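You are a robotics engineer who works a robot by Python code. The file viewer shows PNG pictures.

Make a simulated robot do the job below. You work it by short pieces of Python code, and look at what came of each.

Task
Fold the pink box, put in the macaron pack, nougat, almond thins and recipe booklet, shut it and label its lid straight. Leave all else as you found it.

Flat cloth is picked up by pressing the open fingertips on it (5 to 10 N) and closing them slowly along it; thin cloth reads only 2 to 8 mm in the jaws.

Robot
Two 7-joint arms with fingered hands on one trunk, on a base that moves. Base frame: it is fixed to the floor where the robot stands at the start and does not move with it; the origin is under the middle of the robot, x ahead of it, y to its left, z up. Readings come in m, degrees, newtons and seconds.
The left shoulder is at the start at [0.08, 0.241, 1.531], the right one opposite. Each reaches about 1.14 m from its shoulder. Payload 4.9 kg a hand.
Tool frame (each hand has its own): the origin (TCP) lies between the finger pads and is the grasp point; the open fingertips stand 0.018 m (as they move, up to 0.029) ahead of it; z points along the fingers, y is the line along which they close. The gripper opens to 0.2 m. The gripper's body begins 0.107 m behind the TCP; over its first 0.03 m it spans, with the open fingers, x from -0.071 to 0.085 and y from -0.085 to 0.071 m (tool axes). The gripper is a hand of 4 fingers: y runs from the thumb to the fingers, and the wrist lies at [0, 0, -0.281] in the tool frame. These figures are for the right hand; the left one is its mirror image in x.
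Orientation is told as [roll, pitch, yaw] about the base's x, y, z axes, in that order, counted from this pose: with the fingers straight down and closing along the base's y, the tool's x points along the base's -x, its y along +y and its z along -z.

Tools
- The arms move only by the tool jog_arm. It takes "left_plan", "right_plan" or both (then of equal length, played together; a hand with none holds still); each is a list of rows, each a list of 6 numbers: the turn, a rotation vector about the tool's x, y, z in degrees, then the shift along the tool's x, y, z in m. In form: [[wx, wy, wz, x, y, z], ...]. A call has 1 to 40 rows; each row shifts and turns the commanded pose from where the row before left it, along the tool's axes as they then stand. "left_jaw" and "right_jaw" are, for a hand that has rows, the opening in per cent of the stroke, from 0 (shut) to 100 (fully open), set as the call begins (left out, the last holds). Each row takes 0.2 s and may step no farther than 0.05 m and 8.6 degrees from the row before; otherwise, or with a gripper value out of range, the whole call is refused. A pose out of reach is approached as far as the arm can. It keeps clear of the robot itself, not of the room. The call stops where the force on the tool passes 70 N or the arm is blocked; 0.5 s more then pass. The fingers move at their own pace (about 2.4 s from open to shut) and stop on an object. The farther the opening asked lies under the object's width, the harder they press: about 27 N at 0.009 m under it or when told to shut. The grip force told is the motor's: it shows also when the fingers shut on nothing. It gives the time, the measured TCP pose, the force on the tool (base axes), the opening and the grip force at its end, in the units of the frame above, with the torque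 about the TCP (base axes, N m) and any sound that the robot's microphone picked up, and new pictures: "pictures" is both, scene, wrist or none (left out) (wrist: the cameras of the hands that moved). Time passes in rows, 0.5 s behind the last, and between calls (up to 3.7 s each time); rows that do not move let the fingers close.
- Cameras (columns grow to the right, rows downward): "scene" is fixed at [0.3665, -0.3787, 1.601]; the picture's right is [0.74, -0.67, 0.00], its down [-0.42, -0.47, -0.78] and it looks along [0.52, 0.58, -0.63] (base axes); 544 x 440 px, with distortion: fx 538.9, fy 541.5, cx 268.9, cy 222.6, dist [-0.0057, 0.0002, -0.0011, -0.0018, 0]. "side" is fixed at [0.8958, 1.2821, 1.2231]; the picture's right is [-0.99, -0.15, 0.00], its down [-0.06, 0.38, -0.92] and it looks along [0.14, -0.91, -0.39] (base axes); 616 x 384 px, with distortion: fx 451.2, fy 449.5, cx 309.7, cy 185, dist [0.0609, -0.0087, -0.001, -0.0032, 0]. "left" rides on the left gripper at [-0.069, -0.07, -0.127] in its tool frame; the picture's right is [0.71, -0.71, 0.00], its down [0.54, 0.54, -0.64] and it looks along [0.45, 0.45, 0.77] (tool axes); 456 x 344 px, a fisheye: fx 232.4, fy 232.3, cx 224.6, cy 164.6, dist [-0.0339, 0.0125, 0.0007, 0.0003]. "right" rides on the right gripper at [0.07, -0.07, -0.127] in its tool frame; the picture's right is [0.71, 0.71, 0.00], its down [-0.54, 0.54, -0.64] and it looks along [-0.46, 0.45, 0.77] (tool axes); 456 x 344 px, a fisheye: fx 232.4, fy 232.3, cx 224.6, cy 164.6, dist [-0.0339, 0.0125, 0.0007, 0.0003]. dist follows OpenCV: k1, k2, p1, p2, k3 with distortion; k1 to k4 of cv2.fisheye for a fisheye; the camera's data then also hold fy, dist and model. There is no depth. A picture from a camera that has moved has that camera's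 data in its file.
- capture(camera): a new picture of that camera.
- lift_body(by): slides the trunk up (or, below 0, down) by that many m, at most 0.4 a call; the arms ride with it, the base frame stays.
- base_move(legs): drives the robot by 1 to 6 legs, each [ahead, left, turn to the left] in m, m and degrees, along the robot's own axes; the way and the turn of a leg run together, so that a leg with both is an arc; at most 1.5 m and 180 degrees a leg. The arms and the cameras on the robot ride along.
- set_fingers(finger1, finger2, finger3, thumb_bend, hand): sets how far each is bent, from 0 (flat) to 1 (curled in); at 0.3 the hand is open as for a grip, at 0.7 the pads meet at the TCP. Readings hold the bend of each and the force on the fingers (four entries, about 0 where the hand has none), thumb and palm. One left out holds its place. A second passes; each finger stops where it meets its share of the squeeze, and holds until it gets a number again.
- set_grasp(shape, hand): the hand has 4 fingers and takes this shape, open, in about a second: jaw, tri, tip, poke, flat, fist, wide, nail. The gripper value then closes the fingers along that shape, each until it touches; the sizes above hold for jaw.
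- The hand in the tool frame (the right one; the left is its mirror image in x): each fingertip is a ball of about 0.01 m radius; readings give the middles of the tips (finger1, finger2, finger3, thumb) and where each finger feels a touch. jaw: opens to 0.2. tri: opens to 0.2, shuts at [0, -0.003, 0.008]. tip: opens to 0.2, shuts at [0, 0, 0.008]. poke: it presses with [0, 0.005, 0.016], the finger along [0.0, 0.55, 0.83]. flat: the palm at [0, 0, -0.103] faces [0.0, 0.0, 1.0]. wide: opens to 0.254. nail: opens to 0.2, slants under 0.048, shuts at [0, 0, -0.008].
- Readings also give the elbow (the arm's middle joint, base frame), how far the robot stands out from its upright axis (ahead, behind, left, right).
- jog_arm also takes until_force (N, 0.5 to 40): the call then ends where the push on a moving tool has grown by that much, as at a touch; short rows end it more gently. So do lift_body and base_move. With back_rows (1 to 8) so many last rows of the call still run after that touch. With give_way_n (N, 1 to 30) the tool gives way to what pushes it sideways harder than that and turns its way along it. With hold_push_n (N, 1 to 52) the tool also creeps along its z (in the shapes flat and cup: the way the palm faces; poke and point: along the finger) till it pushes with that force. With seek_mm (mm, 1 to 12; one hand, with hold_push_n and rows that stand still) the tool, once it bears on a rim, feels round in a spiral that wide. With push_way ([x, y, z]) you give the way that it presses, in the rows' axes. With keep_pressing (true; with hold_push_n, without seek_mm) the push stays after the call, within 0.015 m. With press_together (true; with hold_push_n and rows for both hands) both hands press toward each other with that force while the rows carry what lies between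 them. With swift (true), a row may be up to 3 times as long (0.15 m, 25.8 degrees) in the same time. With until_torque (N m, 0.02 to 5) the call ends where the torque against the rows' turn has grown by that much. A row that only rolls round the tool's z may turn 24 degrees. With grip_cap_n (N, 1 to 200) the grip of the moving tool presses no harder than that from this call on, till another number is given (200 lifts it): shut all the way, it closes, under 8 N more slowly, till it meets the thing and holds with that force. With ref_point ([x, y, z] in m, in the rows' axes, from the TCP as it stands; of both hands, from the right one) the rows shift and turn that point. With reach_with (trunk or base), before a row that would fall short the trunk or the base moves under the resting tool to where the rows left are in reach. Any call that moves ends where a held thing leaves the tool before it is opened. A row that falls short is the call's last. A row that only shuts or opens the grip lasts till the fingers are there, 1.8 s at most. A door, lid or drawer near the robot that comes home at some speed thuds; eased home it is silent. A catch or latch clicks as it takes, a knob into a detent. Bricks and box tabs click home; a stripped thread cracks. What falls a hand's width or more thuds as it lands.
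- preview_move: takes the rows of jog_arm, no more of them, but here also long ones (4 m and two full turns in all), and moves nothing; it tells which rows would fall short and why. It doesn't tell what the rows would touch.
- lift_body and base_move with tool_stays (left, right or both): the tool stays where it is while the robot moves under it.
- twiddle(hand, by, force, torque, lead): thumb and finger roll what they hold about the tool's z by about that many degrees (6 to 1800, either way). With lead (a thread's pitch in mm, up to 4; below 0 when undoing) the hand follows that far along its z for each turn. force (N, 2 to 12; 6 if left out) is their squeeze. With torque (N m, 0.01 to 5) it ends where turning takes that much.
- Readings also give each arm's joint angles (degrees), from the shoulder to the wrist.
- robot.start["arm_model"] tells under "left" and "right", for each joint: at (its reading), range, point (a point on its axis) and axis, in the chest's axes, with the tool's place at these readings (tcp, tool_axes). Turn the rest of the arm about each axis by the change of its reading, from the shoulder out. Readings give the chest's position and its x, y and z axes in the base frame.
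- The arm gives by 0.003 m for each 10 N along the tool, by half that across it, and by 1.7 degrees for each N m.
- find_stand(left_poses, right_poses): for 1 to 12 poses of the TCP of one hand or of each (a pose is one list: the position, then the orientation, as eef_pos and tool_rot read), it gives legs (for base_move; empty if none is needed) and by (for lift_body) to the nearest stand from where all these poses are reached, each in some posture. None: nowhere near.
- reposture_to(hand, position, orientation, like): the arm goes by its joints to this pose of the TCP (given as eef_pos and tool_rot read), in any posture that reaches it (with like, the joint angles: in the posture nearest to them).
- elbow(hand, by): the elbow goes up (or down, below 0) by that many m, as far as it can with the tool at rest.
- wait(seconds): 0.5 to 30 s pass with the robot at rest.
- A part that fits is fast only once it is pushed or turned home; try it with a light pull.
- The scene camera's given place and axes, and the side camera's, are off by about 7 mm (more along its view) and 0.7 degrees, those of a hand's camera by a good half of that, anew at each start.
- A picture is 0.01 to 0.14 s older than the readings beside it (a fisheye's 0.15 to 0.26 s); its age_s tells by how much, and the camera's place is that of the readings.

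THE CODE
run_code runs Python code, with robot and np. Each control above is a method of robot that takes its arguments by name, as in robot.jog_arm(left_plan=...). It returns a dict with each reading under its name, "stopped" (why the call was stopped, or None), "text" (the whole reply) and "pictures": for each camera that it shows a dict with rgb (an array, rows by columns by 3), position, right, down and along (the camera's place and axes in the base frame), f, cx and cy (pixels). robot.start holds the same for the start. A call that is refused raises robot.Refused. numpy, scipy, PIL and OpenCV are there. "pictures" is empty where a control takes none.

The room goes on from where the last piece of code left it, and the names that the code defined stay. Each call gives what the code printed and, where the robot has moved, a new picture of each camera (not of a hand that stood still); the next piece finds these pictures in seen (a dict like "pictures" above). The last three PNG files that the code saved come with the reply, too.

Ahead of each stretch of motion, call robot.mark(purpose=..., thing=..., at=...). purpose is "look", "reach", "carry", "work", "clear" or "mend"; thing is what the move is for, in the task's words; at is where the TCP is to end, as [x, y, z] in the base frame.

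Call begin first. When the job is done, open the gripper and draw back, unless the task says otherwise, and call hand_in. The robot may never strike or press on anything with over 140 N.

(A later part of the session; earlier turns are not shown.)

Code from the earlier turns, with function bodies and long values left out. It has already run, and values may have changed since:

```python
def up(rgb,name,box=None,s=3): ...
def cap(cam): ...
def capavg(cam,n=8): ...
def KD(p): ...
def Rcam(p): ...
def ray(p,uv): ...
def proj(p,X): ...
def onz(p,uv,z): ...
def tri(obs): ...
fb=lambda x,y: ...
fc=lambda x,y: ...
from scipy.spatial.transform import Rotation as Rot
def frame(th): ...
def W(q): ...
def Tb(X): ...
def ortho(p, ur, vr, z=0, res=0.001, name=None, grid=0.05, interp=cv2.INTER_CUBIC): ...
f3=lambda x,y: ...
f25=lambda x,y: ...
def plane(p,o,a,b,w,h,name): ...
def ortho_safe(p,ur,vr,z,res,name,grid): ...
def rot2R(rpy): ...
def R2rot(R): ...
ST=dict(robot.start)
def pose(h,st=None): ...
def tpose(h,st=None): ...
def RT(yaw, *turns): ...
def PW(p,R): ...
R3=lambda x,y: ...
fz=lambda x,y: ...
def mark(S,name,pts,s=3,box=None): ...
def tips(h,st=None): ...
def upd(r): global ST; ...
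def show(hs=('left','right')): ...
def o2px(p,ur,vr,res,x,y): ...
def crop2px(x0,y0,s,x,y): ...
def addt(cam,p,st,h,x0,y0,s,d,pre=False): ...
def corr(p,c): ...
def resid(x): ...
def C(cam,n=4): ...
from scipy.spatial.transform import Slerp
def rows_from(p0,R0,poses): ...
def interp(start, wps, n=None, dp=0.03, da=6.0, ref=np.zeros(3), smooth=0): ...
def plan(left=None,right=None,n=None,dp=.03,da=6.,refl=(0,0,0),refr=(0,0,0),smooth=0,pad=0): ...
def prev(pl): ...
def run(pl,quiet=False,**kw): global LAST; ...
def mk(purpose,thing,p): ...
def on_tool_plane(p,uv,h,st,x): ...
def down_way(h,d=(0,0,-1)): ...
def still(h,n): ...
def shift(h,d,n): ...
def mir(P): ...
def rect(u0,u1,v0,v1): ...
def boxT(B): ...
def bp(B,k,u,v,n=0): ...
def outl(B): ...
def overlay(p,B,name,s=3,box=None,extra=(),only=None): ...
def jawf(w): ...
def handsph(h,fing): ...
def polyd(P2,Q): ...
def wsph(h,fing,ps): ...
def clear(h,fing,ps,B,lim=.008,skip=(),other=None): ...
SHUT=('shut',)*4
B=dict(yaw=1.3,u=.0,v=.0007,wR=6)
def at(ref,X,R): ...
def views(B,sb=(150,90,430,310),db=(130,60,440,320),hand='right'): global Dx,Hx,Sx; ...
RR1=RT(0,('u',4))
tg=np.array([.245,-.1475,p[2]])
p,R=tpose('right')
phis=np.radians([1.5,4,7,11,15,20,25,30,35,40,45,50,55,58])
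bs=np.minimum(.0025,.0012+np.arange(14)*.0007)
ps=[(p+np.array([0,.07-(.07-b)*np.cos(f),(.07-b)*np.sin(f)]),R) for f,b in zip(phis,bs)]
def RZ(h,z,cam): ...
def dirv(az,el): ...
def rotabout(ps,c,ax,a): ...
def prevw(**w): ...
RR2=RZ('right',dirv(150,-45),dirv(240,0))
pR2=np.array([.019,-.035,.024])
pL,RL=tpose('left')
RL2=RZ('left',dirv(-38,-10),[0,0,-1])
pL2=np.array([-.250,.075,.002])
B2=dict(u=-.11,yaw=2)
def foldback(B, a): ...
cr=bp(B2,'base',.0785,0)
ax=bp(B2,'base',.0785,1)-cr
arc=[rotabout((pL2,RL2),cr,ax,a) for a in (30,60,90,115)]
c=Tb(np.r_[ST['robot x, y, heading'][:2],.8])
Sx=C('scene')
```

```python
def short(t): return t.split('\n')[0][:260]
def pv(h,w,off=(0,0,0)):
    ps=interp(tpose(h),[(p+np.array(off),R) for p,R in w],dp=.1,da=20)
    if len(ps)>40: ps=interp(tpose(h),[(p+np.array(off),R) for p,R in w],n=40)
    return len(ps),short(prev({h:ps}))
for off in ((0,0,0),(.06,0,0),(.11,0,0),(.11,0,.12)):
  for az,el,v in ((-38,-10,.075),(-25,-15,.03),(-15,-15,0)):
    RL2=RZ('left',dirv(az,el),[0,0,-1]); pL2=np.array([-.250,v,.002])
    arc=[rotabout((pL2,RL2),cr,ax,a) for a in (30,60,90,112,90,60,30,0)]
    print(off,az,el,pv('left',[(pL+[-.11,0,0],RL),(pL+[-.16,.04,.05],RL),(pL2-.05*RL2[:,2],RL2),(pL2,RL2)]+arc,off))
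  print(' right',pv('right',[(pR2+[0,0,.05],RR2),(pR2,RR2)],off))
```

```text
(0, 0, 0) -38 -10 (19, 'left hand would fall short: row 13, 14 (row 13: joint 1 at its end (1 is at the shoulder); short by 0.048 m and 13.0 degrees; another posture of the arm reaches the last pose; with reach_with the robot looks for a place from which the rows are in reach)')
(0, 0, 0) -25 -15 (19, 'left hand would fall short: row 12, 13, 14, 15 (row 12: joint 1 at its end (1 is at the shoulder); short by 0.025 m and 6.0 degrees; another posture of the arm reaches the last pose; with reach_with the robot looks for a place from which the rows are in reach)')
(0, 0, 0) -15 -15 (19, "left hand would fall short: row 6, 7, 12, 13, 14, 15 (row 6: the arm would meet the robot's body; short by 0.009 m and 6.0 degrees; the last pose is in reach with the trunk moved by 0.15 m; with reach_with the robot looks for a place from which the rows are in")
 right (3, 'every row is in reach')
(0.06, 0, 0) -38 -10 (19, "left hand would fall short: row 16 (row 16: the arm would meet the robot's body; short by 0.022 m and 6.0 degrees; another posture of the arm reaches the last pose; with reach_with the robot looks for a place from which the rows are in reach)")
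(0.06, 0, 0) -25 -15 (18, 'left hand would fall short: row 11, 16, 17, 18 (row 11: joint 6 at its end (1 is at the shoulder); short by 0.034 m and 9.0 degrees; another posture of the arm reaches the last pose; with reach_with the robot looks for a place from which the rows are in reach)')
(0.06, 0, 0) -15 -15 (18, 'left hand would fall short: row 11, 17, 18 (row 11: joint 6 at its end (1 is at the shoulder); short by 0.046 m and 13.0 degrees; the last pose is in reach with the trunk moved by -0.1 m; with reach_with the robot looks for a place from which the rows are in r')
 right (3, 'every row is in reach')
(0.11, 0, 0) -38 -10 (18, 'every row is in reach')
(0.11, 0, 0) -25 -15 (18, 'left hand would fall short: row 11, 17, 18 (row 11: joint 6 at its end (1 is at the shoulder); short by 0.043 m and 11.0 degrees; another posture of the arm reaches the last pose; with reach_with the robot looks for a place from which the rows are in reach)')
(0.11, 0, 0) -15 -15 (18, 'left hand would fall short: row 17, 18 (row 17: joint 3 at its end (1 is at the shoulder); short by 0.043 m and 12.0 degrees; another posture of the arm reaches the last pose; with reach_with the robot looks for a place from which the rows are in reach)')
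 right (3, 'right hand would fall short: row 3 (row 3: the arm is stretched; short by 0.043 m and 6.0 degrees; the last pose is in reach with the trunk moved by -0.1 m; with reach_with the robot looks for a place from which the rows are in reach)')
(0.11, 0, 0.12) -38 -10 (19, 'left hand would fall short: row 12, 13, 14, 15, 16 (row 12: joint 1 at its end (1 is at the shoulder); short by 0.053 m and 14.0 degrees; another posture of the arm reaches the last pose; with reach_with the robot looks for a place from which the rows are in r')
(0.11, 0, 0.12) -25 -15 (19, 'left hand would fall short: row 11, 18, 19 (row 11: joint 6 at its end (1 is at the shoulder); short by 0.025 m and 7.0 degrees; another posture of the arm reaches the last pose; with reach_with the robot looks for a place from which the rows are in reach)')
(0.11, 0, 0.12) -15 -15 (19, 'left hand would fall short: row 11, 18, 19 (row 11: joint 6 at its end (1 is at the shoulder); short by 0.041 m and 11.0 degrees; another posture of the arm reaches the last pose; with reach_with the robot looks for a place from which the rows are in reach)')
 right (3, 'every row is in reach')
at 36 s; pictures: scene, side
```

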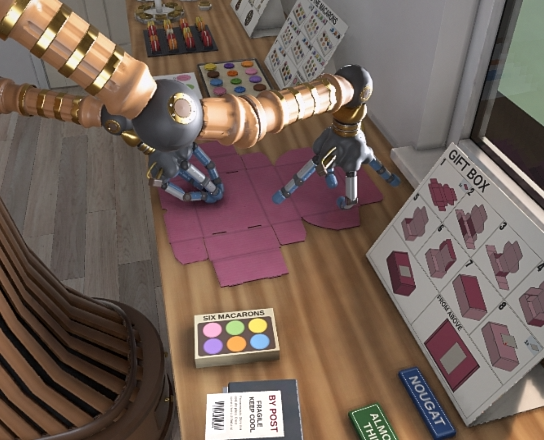

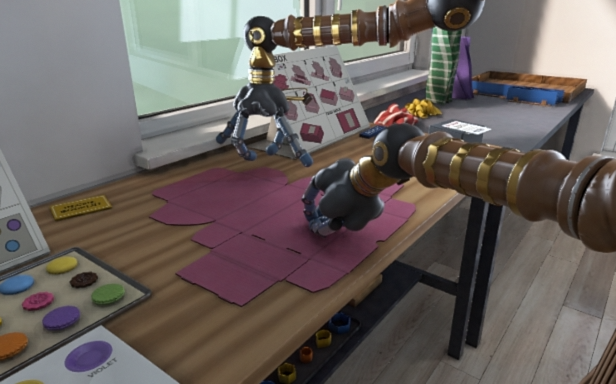

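```python
def arcL(D,az,v,lag0,lag1,cam,angs,amax=112,dep=.022):
    Bq=dict(u=-D,yaw=2); cr=bp(Bq,'base',.0785,0); ax=bp(Bq,'base',.0785,1)-cr
    p0=bp(Bq,'front',-.156+dep,v); R0_=RZ('left',dirv(az,0),cam); ref=np.array([0,0,.008]); out=[]
    for a in angs:
        X=rotabout((p0,R0_),cr,ax,a)[0]; R=rotabout((p0,R0_),cr,ax,a+lag0+(lag1-lag0)*a/amax)[1]; out.append(at(ref,X,R))
    return out,Bq
for D in (.055,.11):
  for az,v in ((-35,.07),(-50,.09)):
    for cam in ([0,0,-1],[0,0,1]):
      for lag0,lag1 in ((18,-18),):
        arc,Bq=arcL(D,az,v,lag0,lag1,cam,(0,20,40,60,80,100,112,100,80,60,40,20,0))
        p2,R2=arc[0]
        print(D,az,cam,pv('left',[(pL+[-D,0,0],RL),(pL+[-D-.07,.04,.05],RL),(p2-.05*R2[:,2],R2)]+arc))
        if D==.11: print(clear('left',(jawf(.03),)*4,arc[0],Bq,lim=.003),clear('left',(jawf(.03),)*4,arc[6],foldback(Bq,112),lim=.003))
```

```text
0.055 -35 [0, 0, -1] (16, 'every row is in reach')
0.055 -35 [0, 0, 1] (16, 'every row is in reach')
0.055 -50 [0, 0, -1] (16, 'every row is in reach')
0.055 -50 [0, 0, 1] (16, 'every row is in reach')
0.11 -35 [0, 0, -1] (16, 'every row is in reach')
['f12-front(out) 1', 'f32-front(in) 1'] ['f22-front(in) 1', 'th2-front(out) 1']
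0.11 -35 [0, 0, 1] (16, 'every row is in reach')
['f12-front(in) 1', 'f32-front(out) 1'] ['f22-front(out) 1', 'th2-front(in) 1']
0.11 -50 [0, 0, -1] (16, 'every row is in reach')
['f12-front(out) 0', 'f32-front(in) 0'] ['f22-front(in) 0', 'th2-front(out) 0']
0.11 -50 [0, 0, 1] (16, 'every row is in reach')
['f12-front(in) 0', 'f32-front(out) 0'] ['f22-front(out) 0', 'th2-front(in) 0']
at 36 s; pictures: scene, side
```

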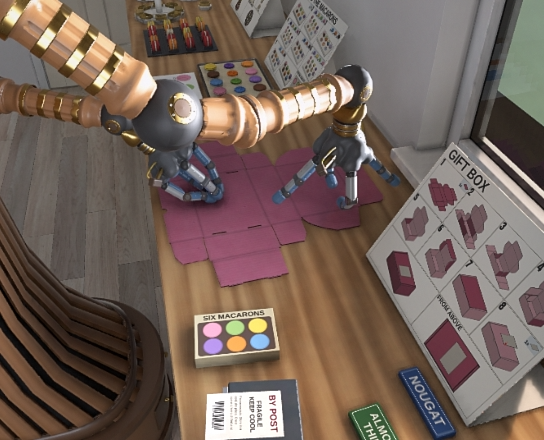

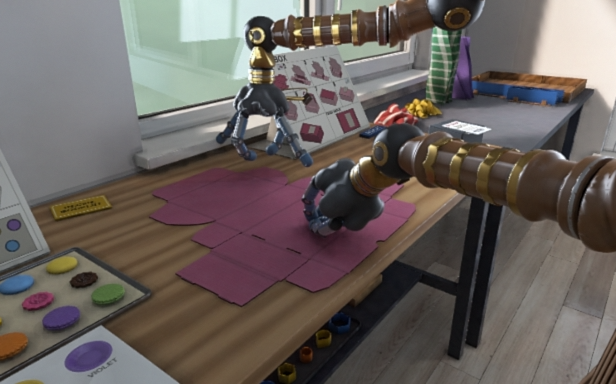

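```python
mk('carry','pink box',pL+[-.11,0,0])
LAST=upd(robot.set_grasp(shape='jaw',hand='right'))
pL,RL=tpose('left')
pl=plan(right=[(np.array([.16,-.09,.10]),RZ('right',dirv(150,-72),dirv(235,0))),(pR2+[0,0,.06],RR2)],n=14,smooth=2)
s=np.r_[0,0,(1-np.cos(np.linspace(0,np.pi,13)[1:]))/2]
pl['left']=[(pL+[-.11*a,0,.0025],RL) for a in s]
print(short(prev(pl)))
run(pl,right_jaw=0)
B=dict(u=-.11,yaw=2);views(B,sb=(100,110,400,330),db=(180,100,490,350),hand='left')
```

```text
every row is in reach
>> ["left joints allow a turn about the tool's z of: [300.0, 0.0]", "right joints allow a turn about the tool's z of: [250.0, -100.0]"]
t 40.7 stopped: None | sound: []
right p [ 0.0185 -0.0343  0.0841] z [-0.612  0.357 -0.706] y [-0.079  0.86   0.503] F [ 0.9  0.6 -0.3] w 0.1166 ff [0.0, 0.0, 0.0, 0.1, 0.0, 0.0] q [19.9, 31.5, -52.5, 63.3, 63.0, -108.9, -74.7]
left p [-0.1381  0.0157  0.0232] z [ 0.676 -0.242 -0.697] y [0.704 0.493 0.512] F [ 6.7 -0.6 15.2] w 0.0 ff [0.0, 0.1, 0.1, 0.1, 0.1, 0.0] q [-4.7, -38.2, -20.0, 112.7, -17.9, -30.7, 51.7]
 err right [-0.5  0.7  0.1] 0.2
 err left [ 2.1  0.1 -2.1] 0.1
at 42 s; pictures: scene, right, left, side, a.png, b.png, c.png
```

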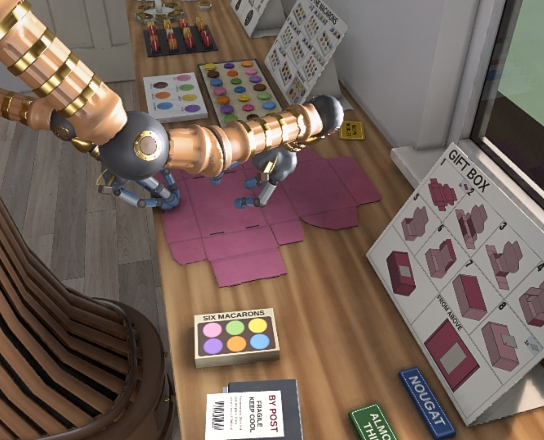

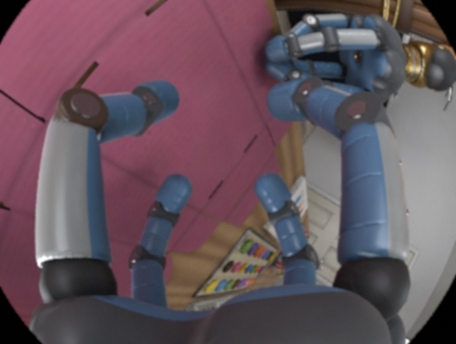

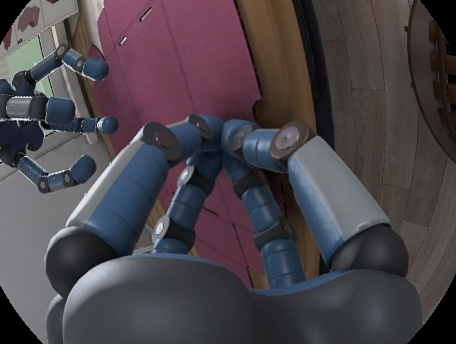

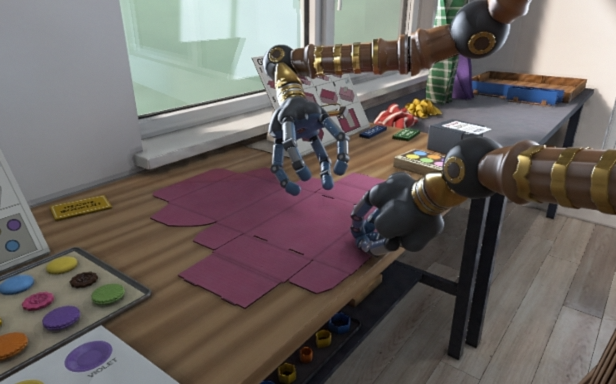

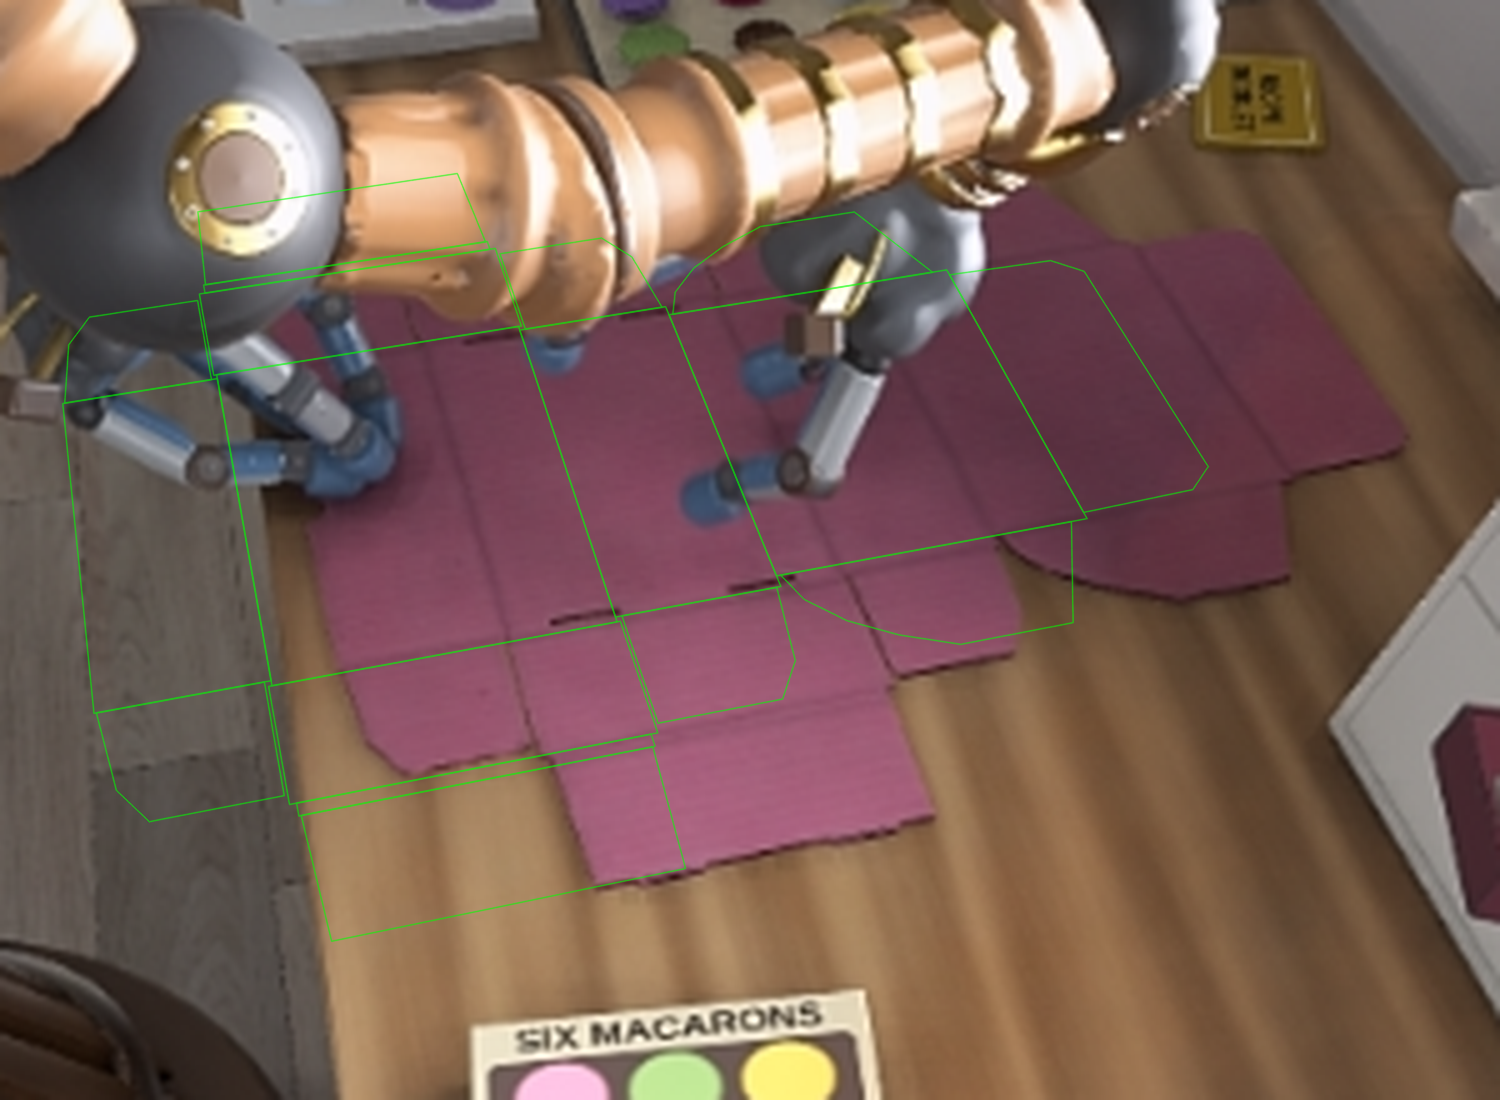

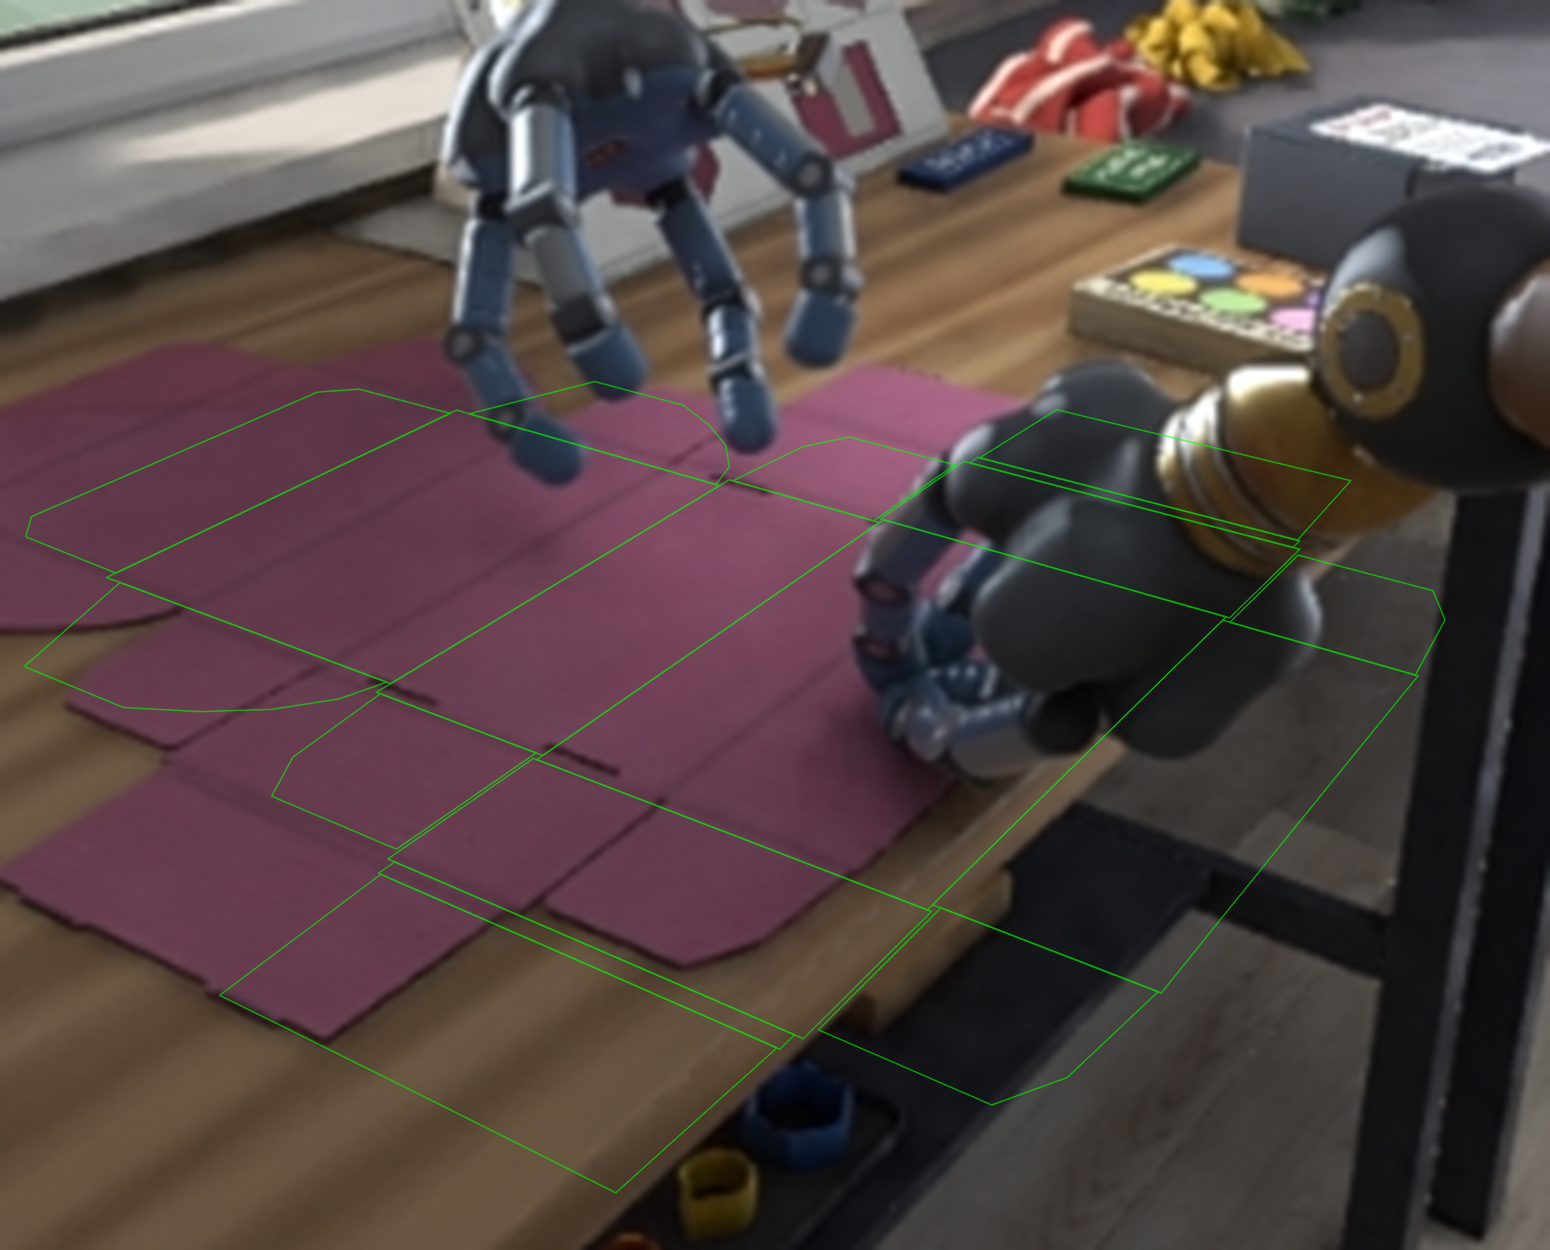

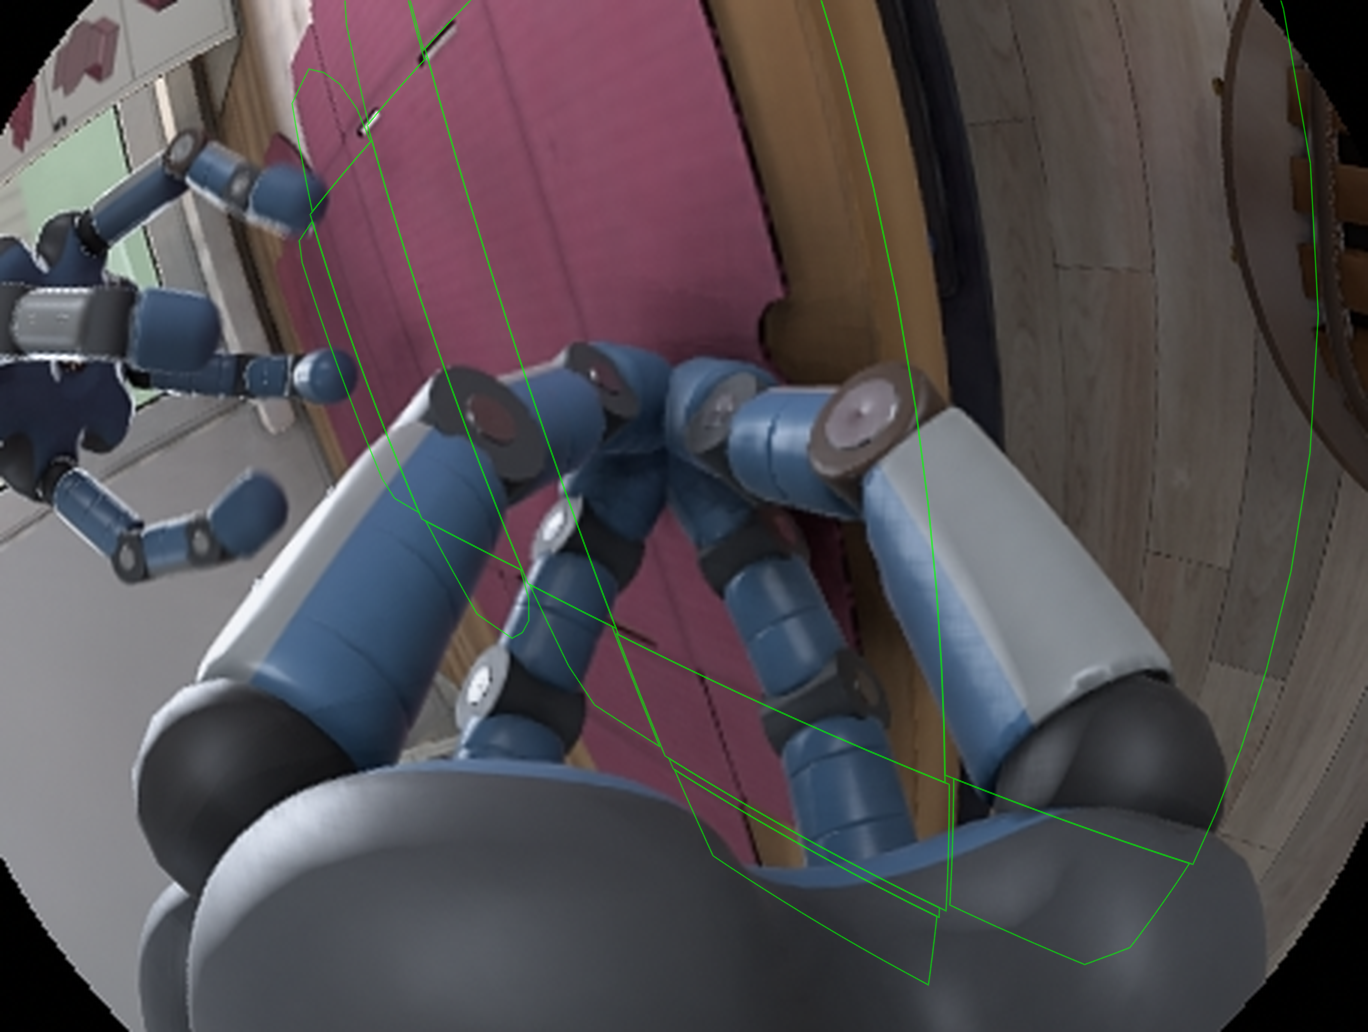

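```python
B=dict(u=-.002,yaw=1.5)
arc,Bq=arcL(.11,-40,.075,18,-18,[0,0,-1],(0,20,40,60,80,100,112,100,80,60,40,20,0)); p2,R2=arc[0]
pL,RL=tpose('left'); RRv=RZ('right',dirv(150,-88),dirv(238,0))
pre=(p2-.062*R2[:,2]*[1,1,0],R2)
mid=Rot.from_matrix([RL,R2]); mid=Slerp([0,1],mid)([.15,.55]).as_matrix()
pl=plan(left=[(pL+[-.03,.015,.04],mid[0]),(np.array([-.26,.09,.05]),mid[1]),pre],right=[(np.array([.125,-.03,.032]),RRv)],smooth=2,da=6.5)
print(len(pl['left']),short(prev(pl)),pre[0])
for i in range(0,len(pl['left']),2): print(i,clear('left',(jawf(.05),)*4,pl['left'][i],B),clear('right',(jawf(.04),)*4,pl['right'][i],B))
print(clear('left',(jawf(.05),)*4,pre,Bq,lim=.02))
```

```text
15 every row is in reach [-0.2976  0.1154  0.0028]
0 ['f32-front(in) 5', 'th2-front(in) 6', 'f32-table 7', 'th2-table 3'] []
2 [] []
4 [] []
6 [] []
8 [] []
10 [] []
12 [] []
14 [] []
['f32-front(in) 12', 'f31-eFL(in) 18', 'f32-eFL(in) 6']
at 44 s; pictures: scene, right, side
```

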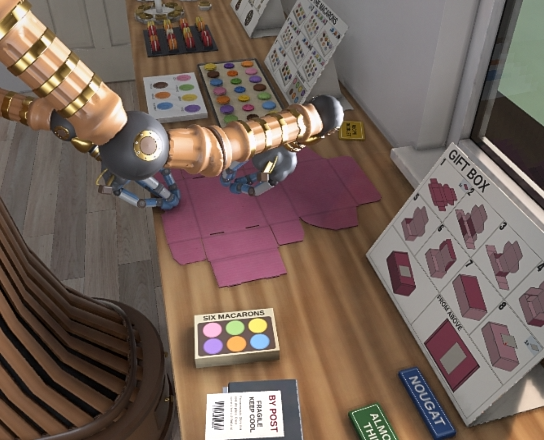

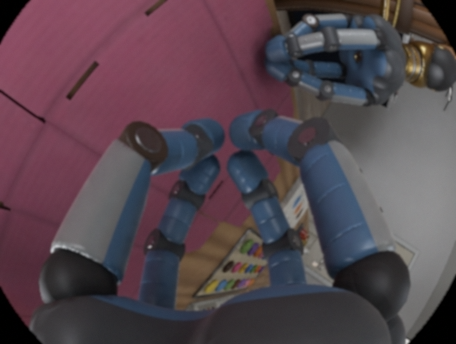

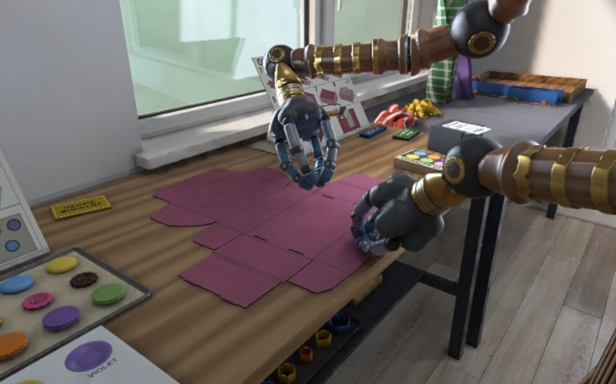

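```python
pre=(p2-.070*R2[:,2]*[1,1,0],R2)
pl=plan(left=[(pL+[-.03,.015,.04],mid[0]),(np.array([-.26,.09,.05]),mid[1]),pre],right=[(np.array([.125,-.03,.027]),RRv)],smooth=2,da=6.5)
mk('reach','pink box',[.125,-.03,.021])
run(pl,left_jaw=25)
run(shift('right',[0,0,-.010],4),until_force=3)
mk('carry','pink box',[.017,-.03,.021])
p,R=tpose('right'); s=np.r_[0,0,(1-np.cos(np.linspace(0,np.pi,10)[1:]))/2]
run({'right':[(p+[-.108*a,0,0],R) for a in s]},hold_push_n=7,push_way=down_way('right'))
B=dict(u=-.11,yaw=1.5);views(B,sb=(100,110,400,330),db=(180,100,490,350),hand='left')
```

```text
>> ["left joints allow a turn about the tool's z of: [120.0, -250.0]", "right joints allow a turn about the tool's z of: [250.0, -130.0]"]
t 48.3 stopped: None | sound: []
left p [-0.3055  0.1204 -0.0001] z [ 0.724 -0.646 -0.243] y [-0.199 -0.534  0.822] F [ 0.7 -0.1  0.4] w 0.0494 ff [0.0, 0.0, 0.0, 0.0, 0.0, 0.0] q [-11.0, -49.8, 5.5, 89.8, -49.5, 47.9, 1.4]
right p [ 0.1253 -0.0291  0.0286] z [-0.024  0.019 -1.   ] y [-0.233  0.972  0.024] F [0.7 0.4 1.2] w 0.0 ff [0.0, 0.0, 0.0, 0.0, 0.0, 0.0] q [20.5, 31.1, -65.4, 74.4, 29.9, -89.0, -62.7]
 err left [-2.  -0.1 -2.9] 1.0
 err right [0.3 0.9 1.6] 0.6
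>> ["right joints allow a turn about the tool's z of: [250.0, -130.0]", "stopped in row 3 (right hand): the force on the tool changed by as much as was asked; the commanded pose now lies on the row's line, as far along as the tool got"]
t 49.5 stopped: stopped in row 3 (right hand): the force on the tool changed by as much as was asked; the commanded pose now lies on the row's line, as far along as the tool got | sound: []
right p [ 0.1232 -0.0305  0.0235] z [-0.024  0.019 -1.   ] y [-0.233  0.972  0.024] F [-0.4 -0.   0.7] w 0.0 ff [0.0, 0.1, 0.0, 0.0, 0.1, 0.0] q [20.4, 31.0, -65.4, 74.0, 29.7, -88.6, -62.9]
 err right [-2.1 -1.4  4.9] 0.0
>> ["right joints allow a turn about the tool's z of: [240.0, -160.0]"]
t 52.1 stopped: None | sound: []
right p [ 0.0185 -0.0302  0.0239] z [-0.02   0.017 -1.   ] y [-0.233  0.972  0.021] F [3.4 0.4 8.7] w 0.0 ff [0.0, 0.0, 0.0, 0.1, 0.0, 0.0] q [36.4, 15.6, -73.8, 91.7, 16.6, -96.1, -64.7]
 err right [3.3 0.3 0.4] 0.3
at 52 s; pictures: scene, right, left, side, a.png, b.png, c.png
```

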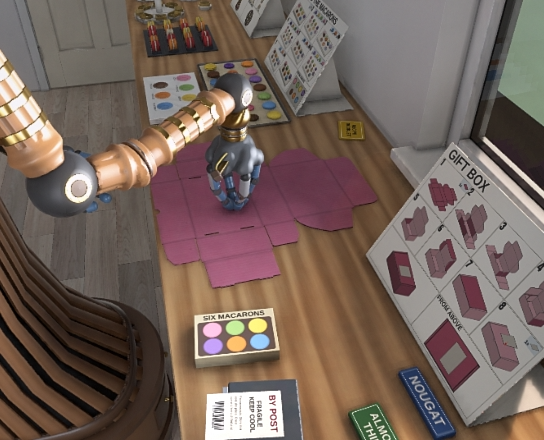

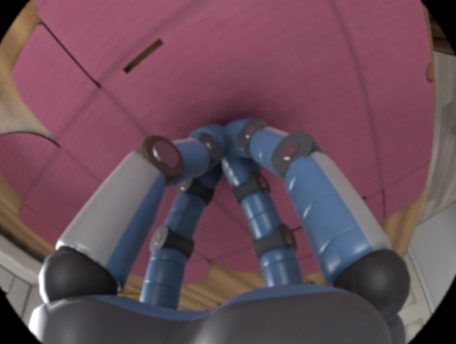

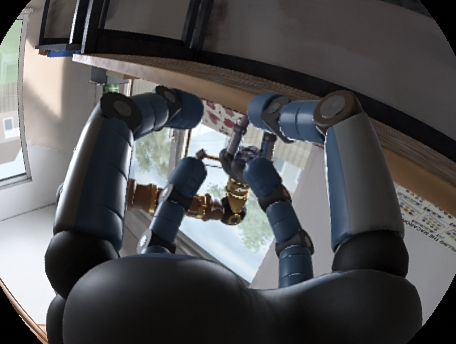

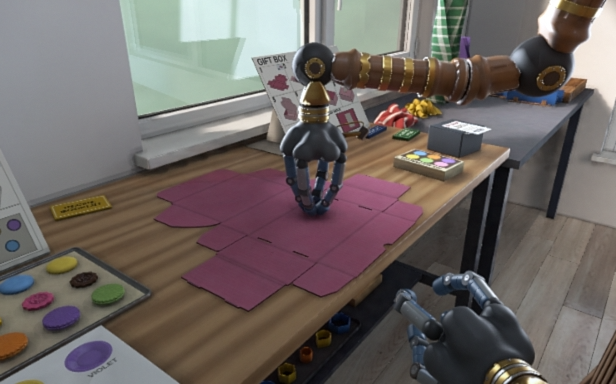

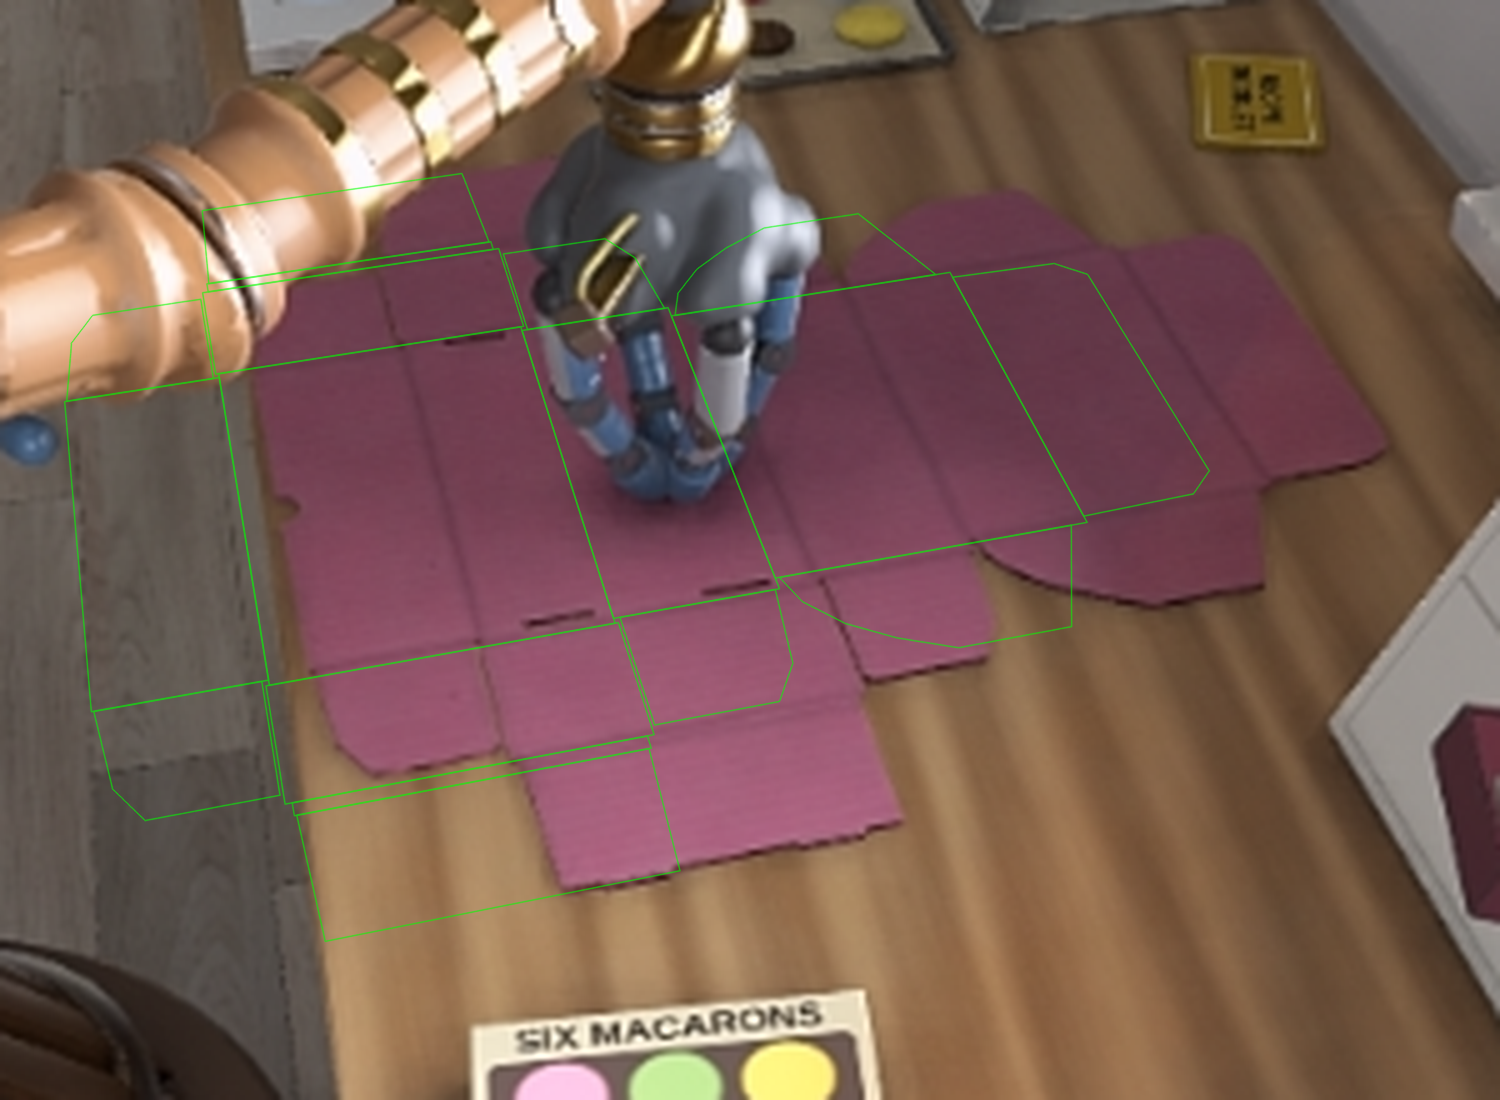

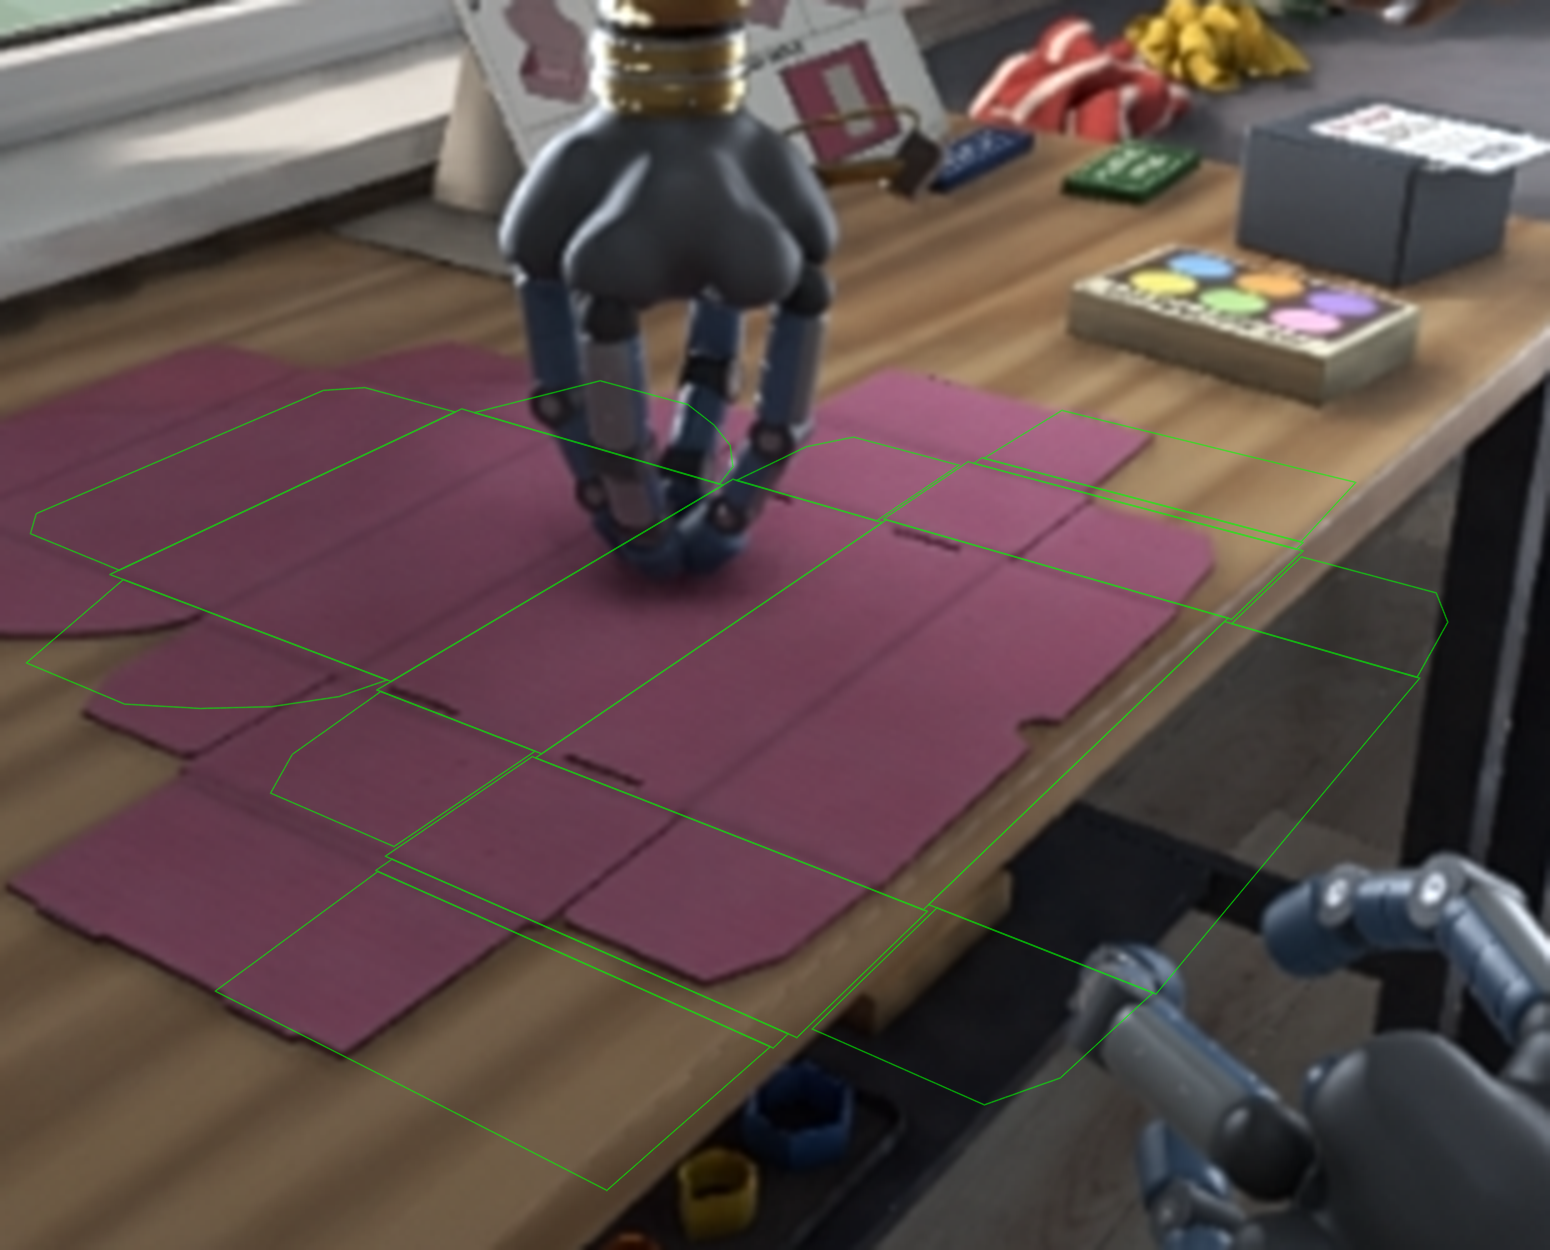

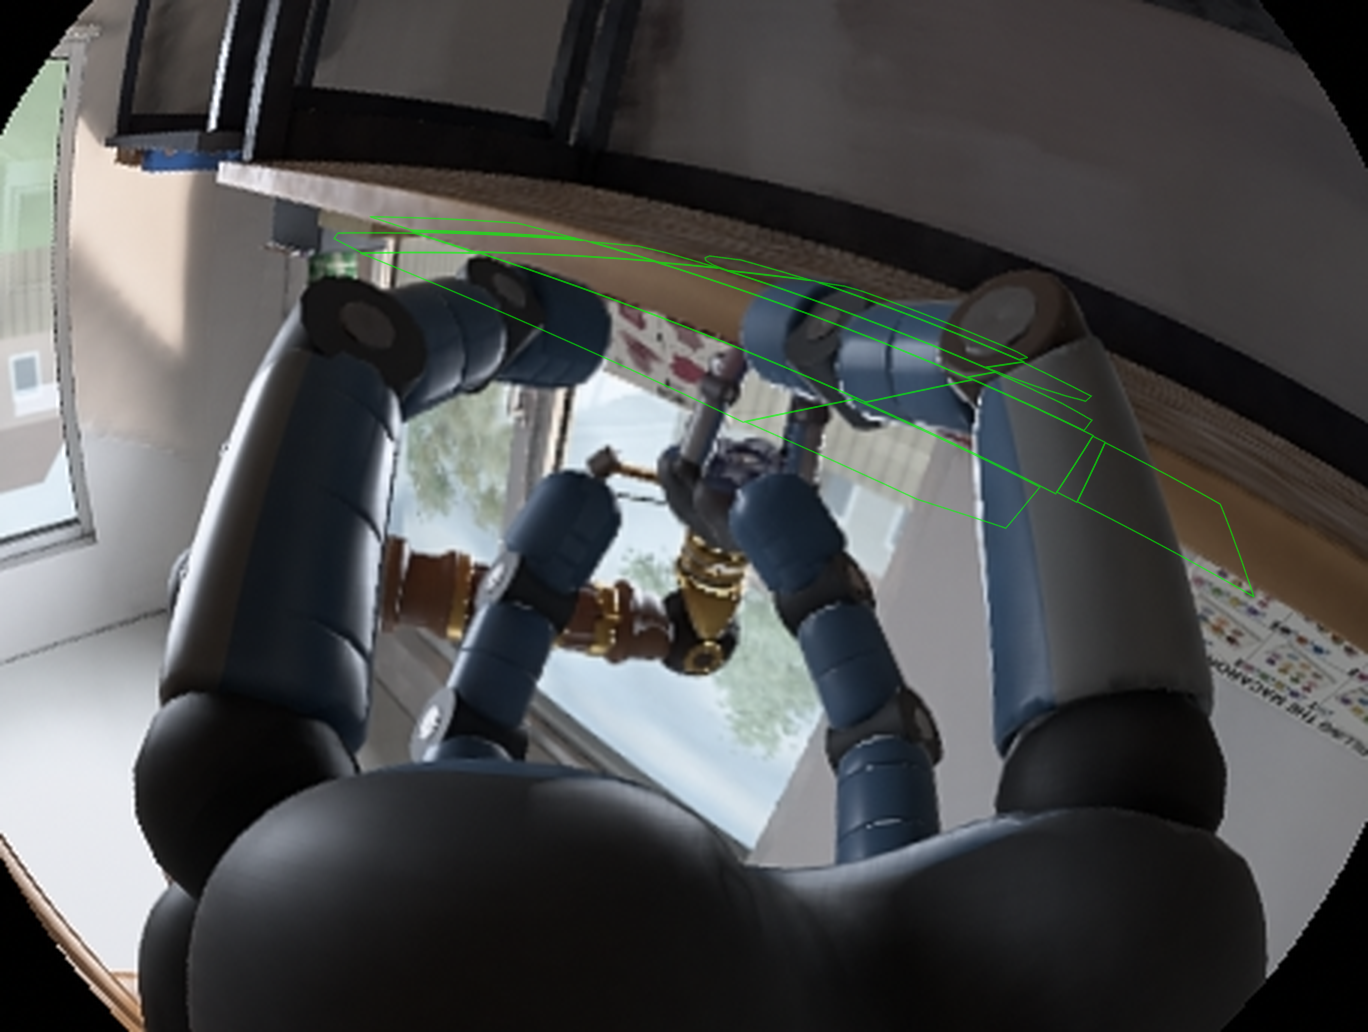

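```python
B=dict(u=-.0135,v=.0005,yaw=1.4)
Sx,Dx,Hx=C('scene'),C('side'),C('right')
overlay(Sx,B,'a.png',5,(130,110,410,310));overlay(Dx,B,'b.png',5,(140,140,440,330));overlay(Hx,B,'c.png',3)
print(ST['right_fingertips'])
```

```text
[[0.0107, -0.0004, 0.0091], [-0.0004, 0.0079, 0.0088], [-0.0113, 0.0002, 0.0081], [-0.0004, -0.0063, 0.0094]]
at 52 s; pictures: a.png, b.png, c.png
```

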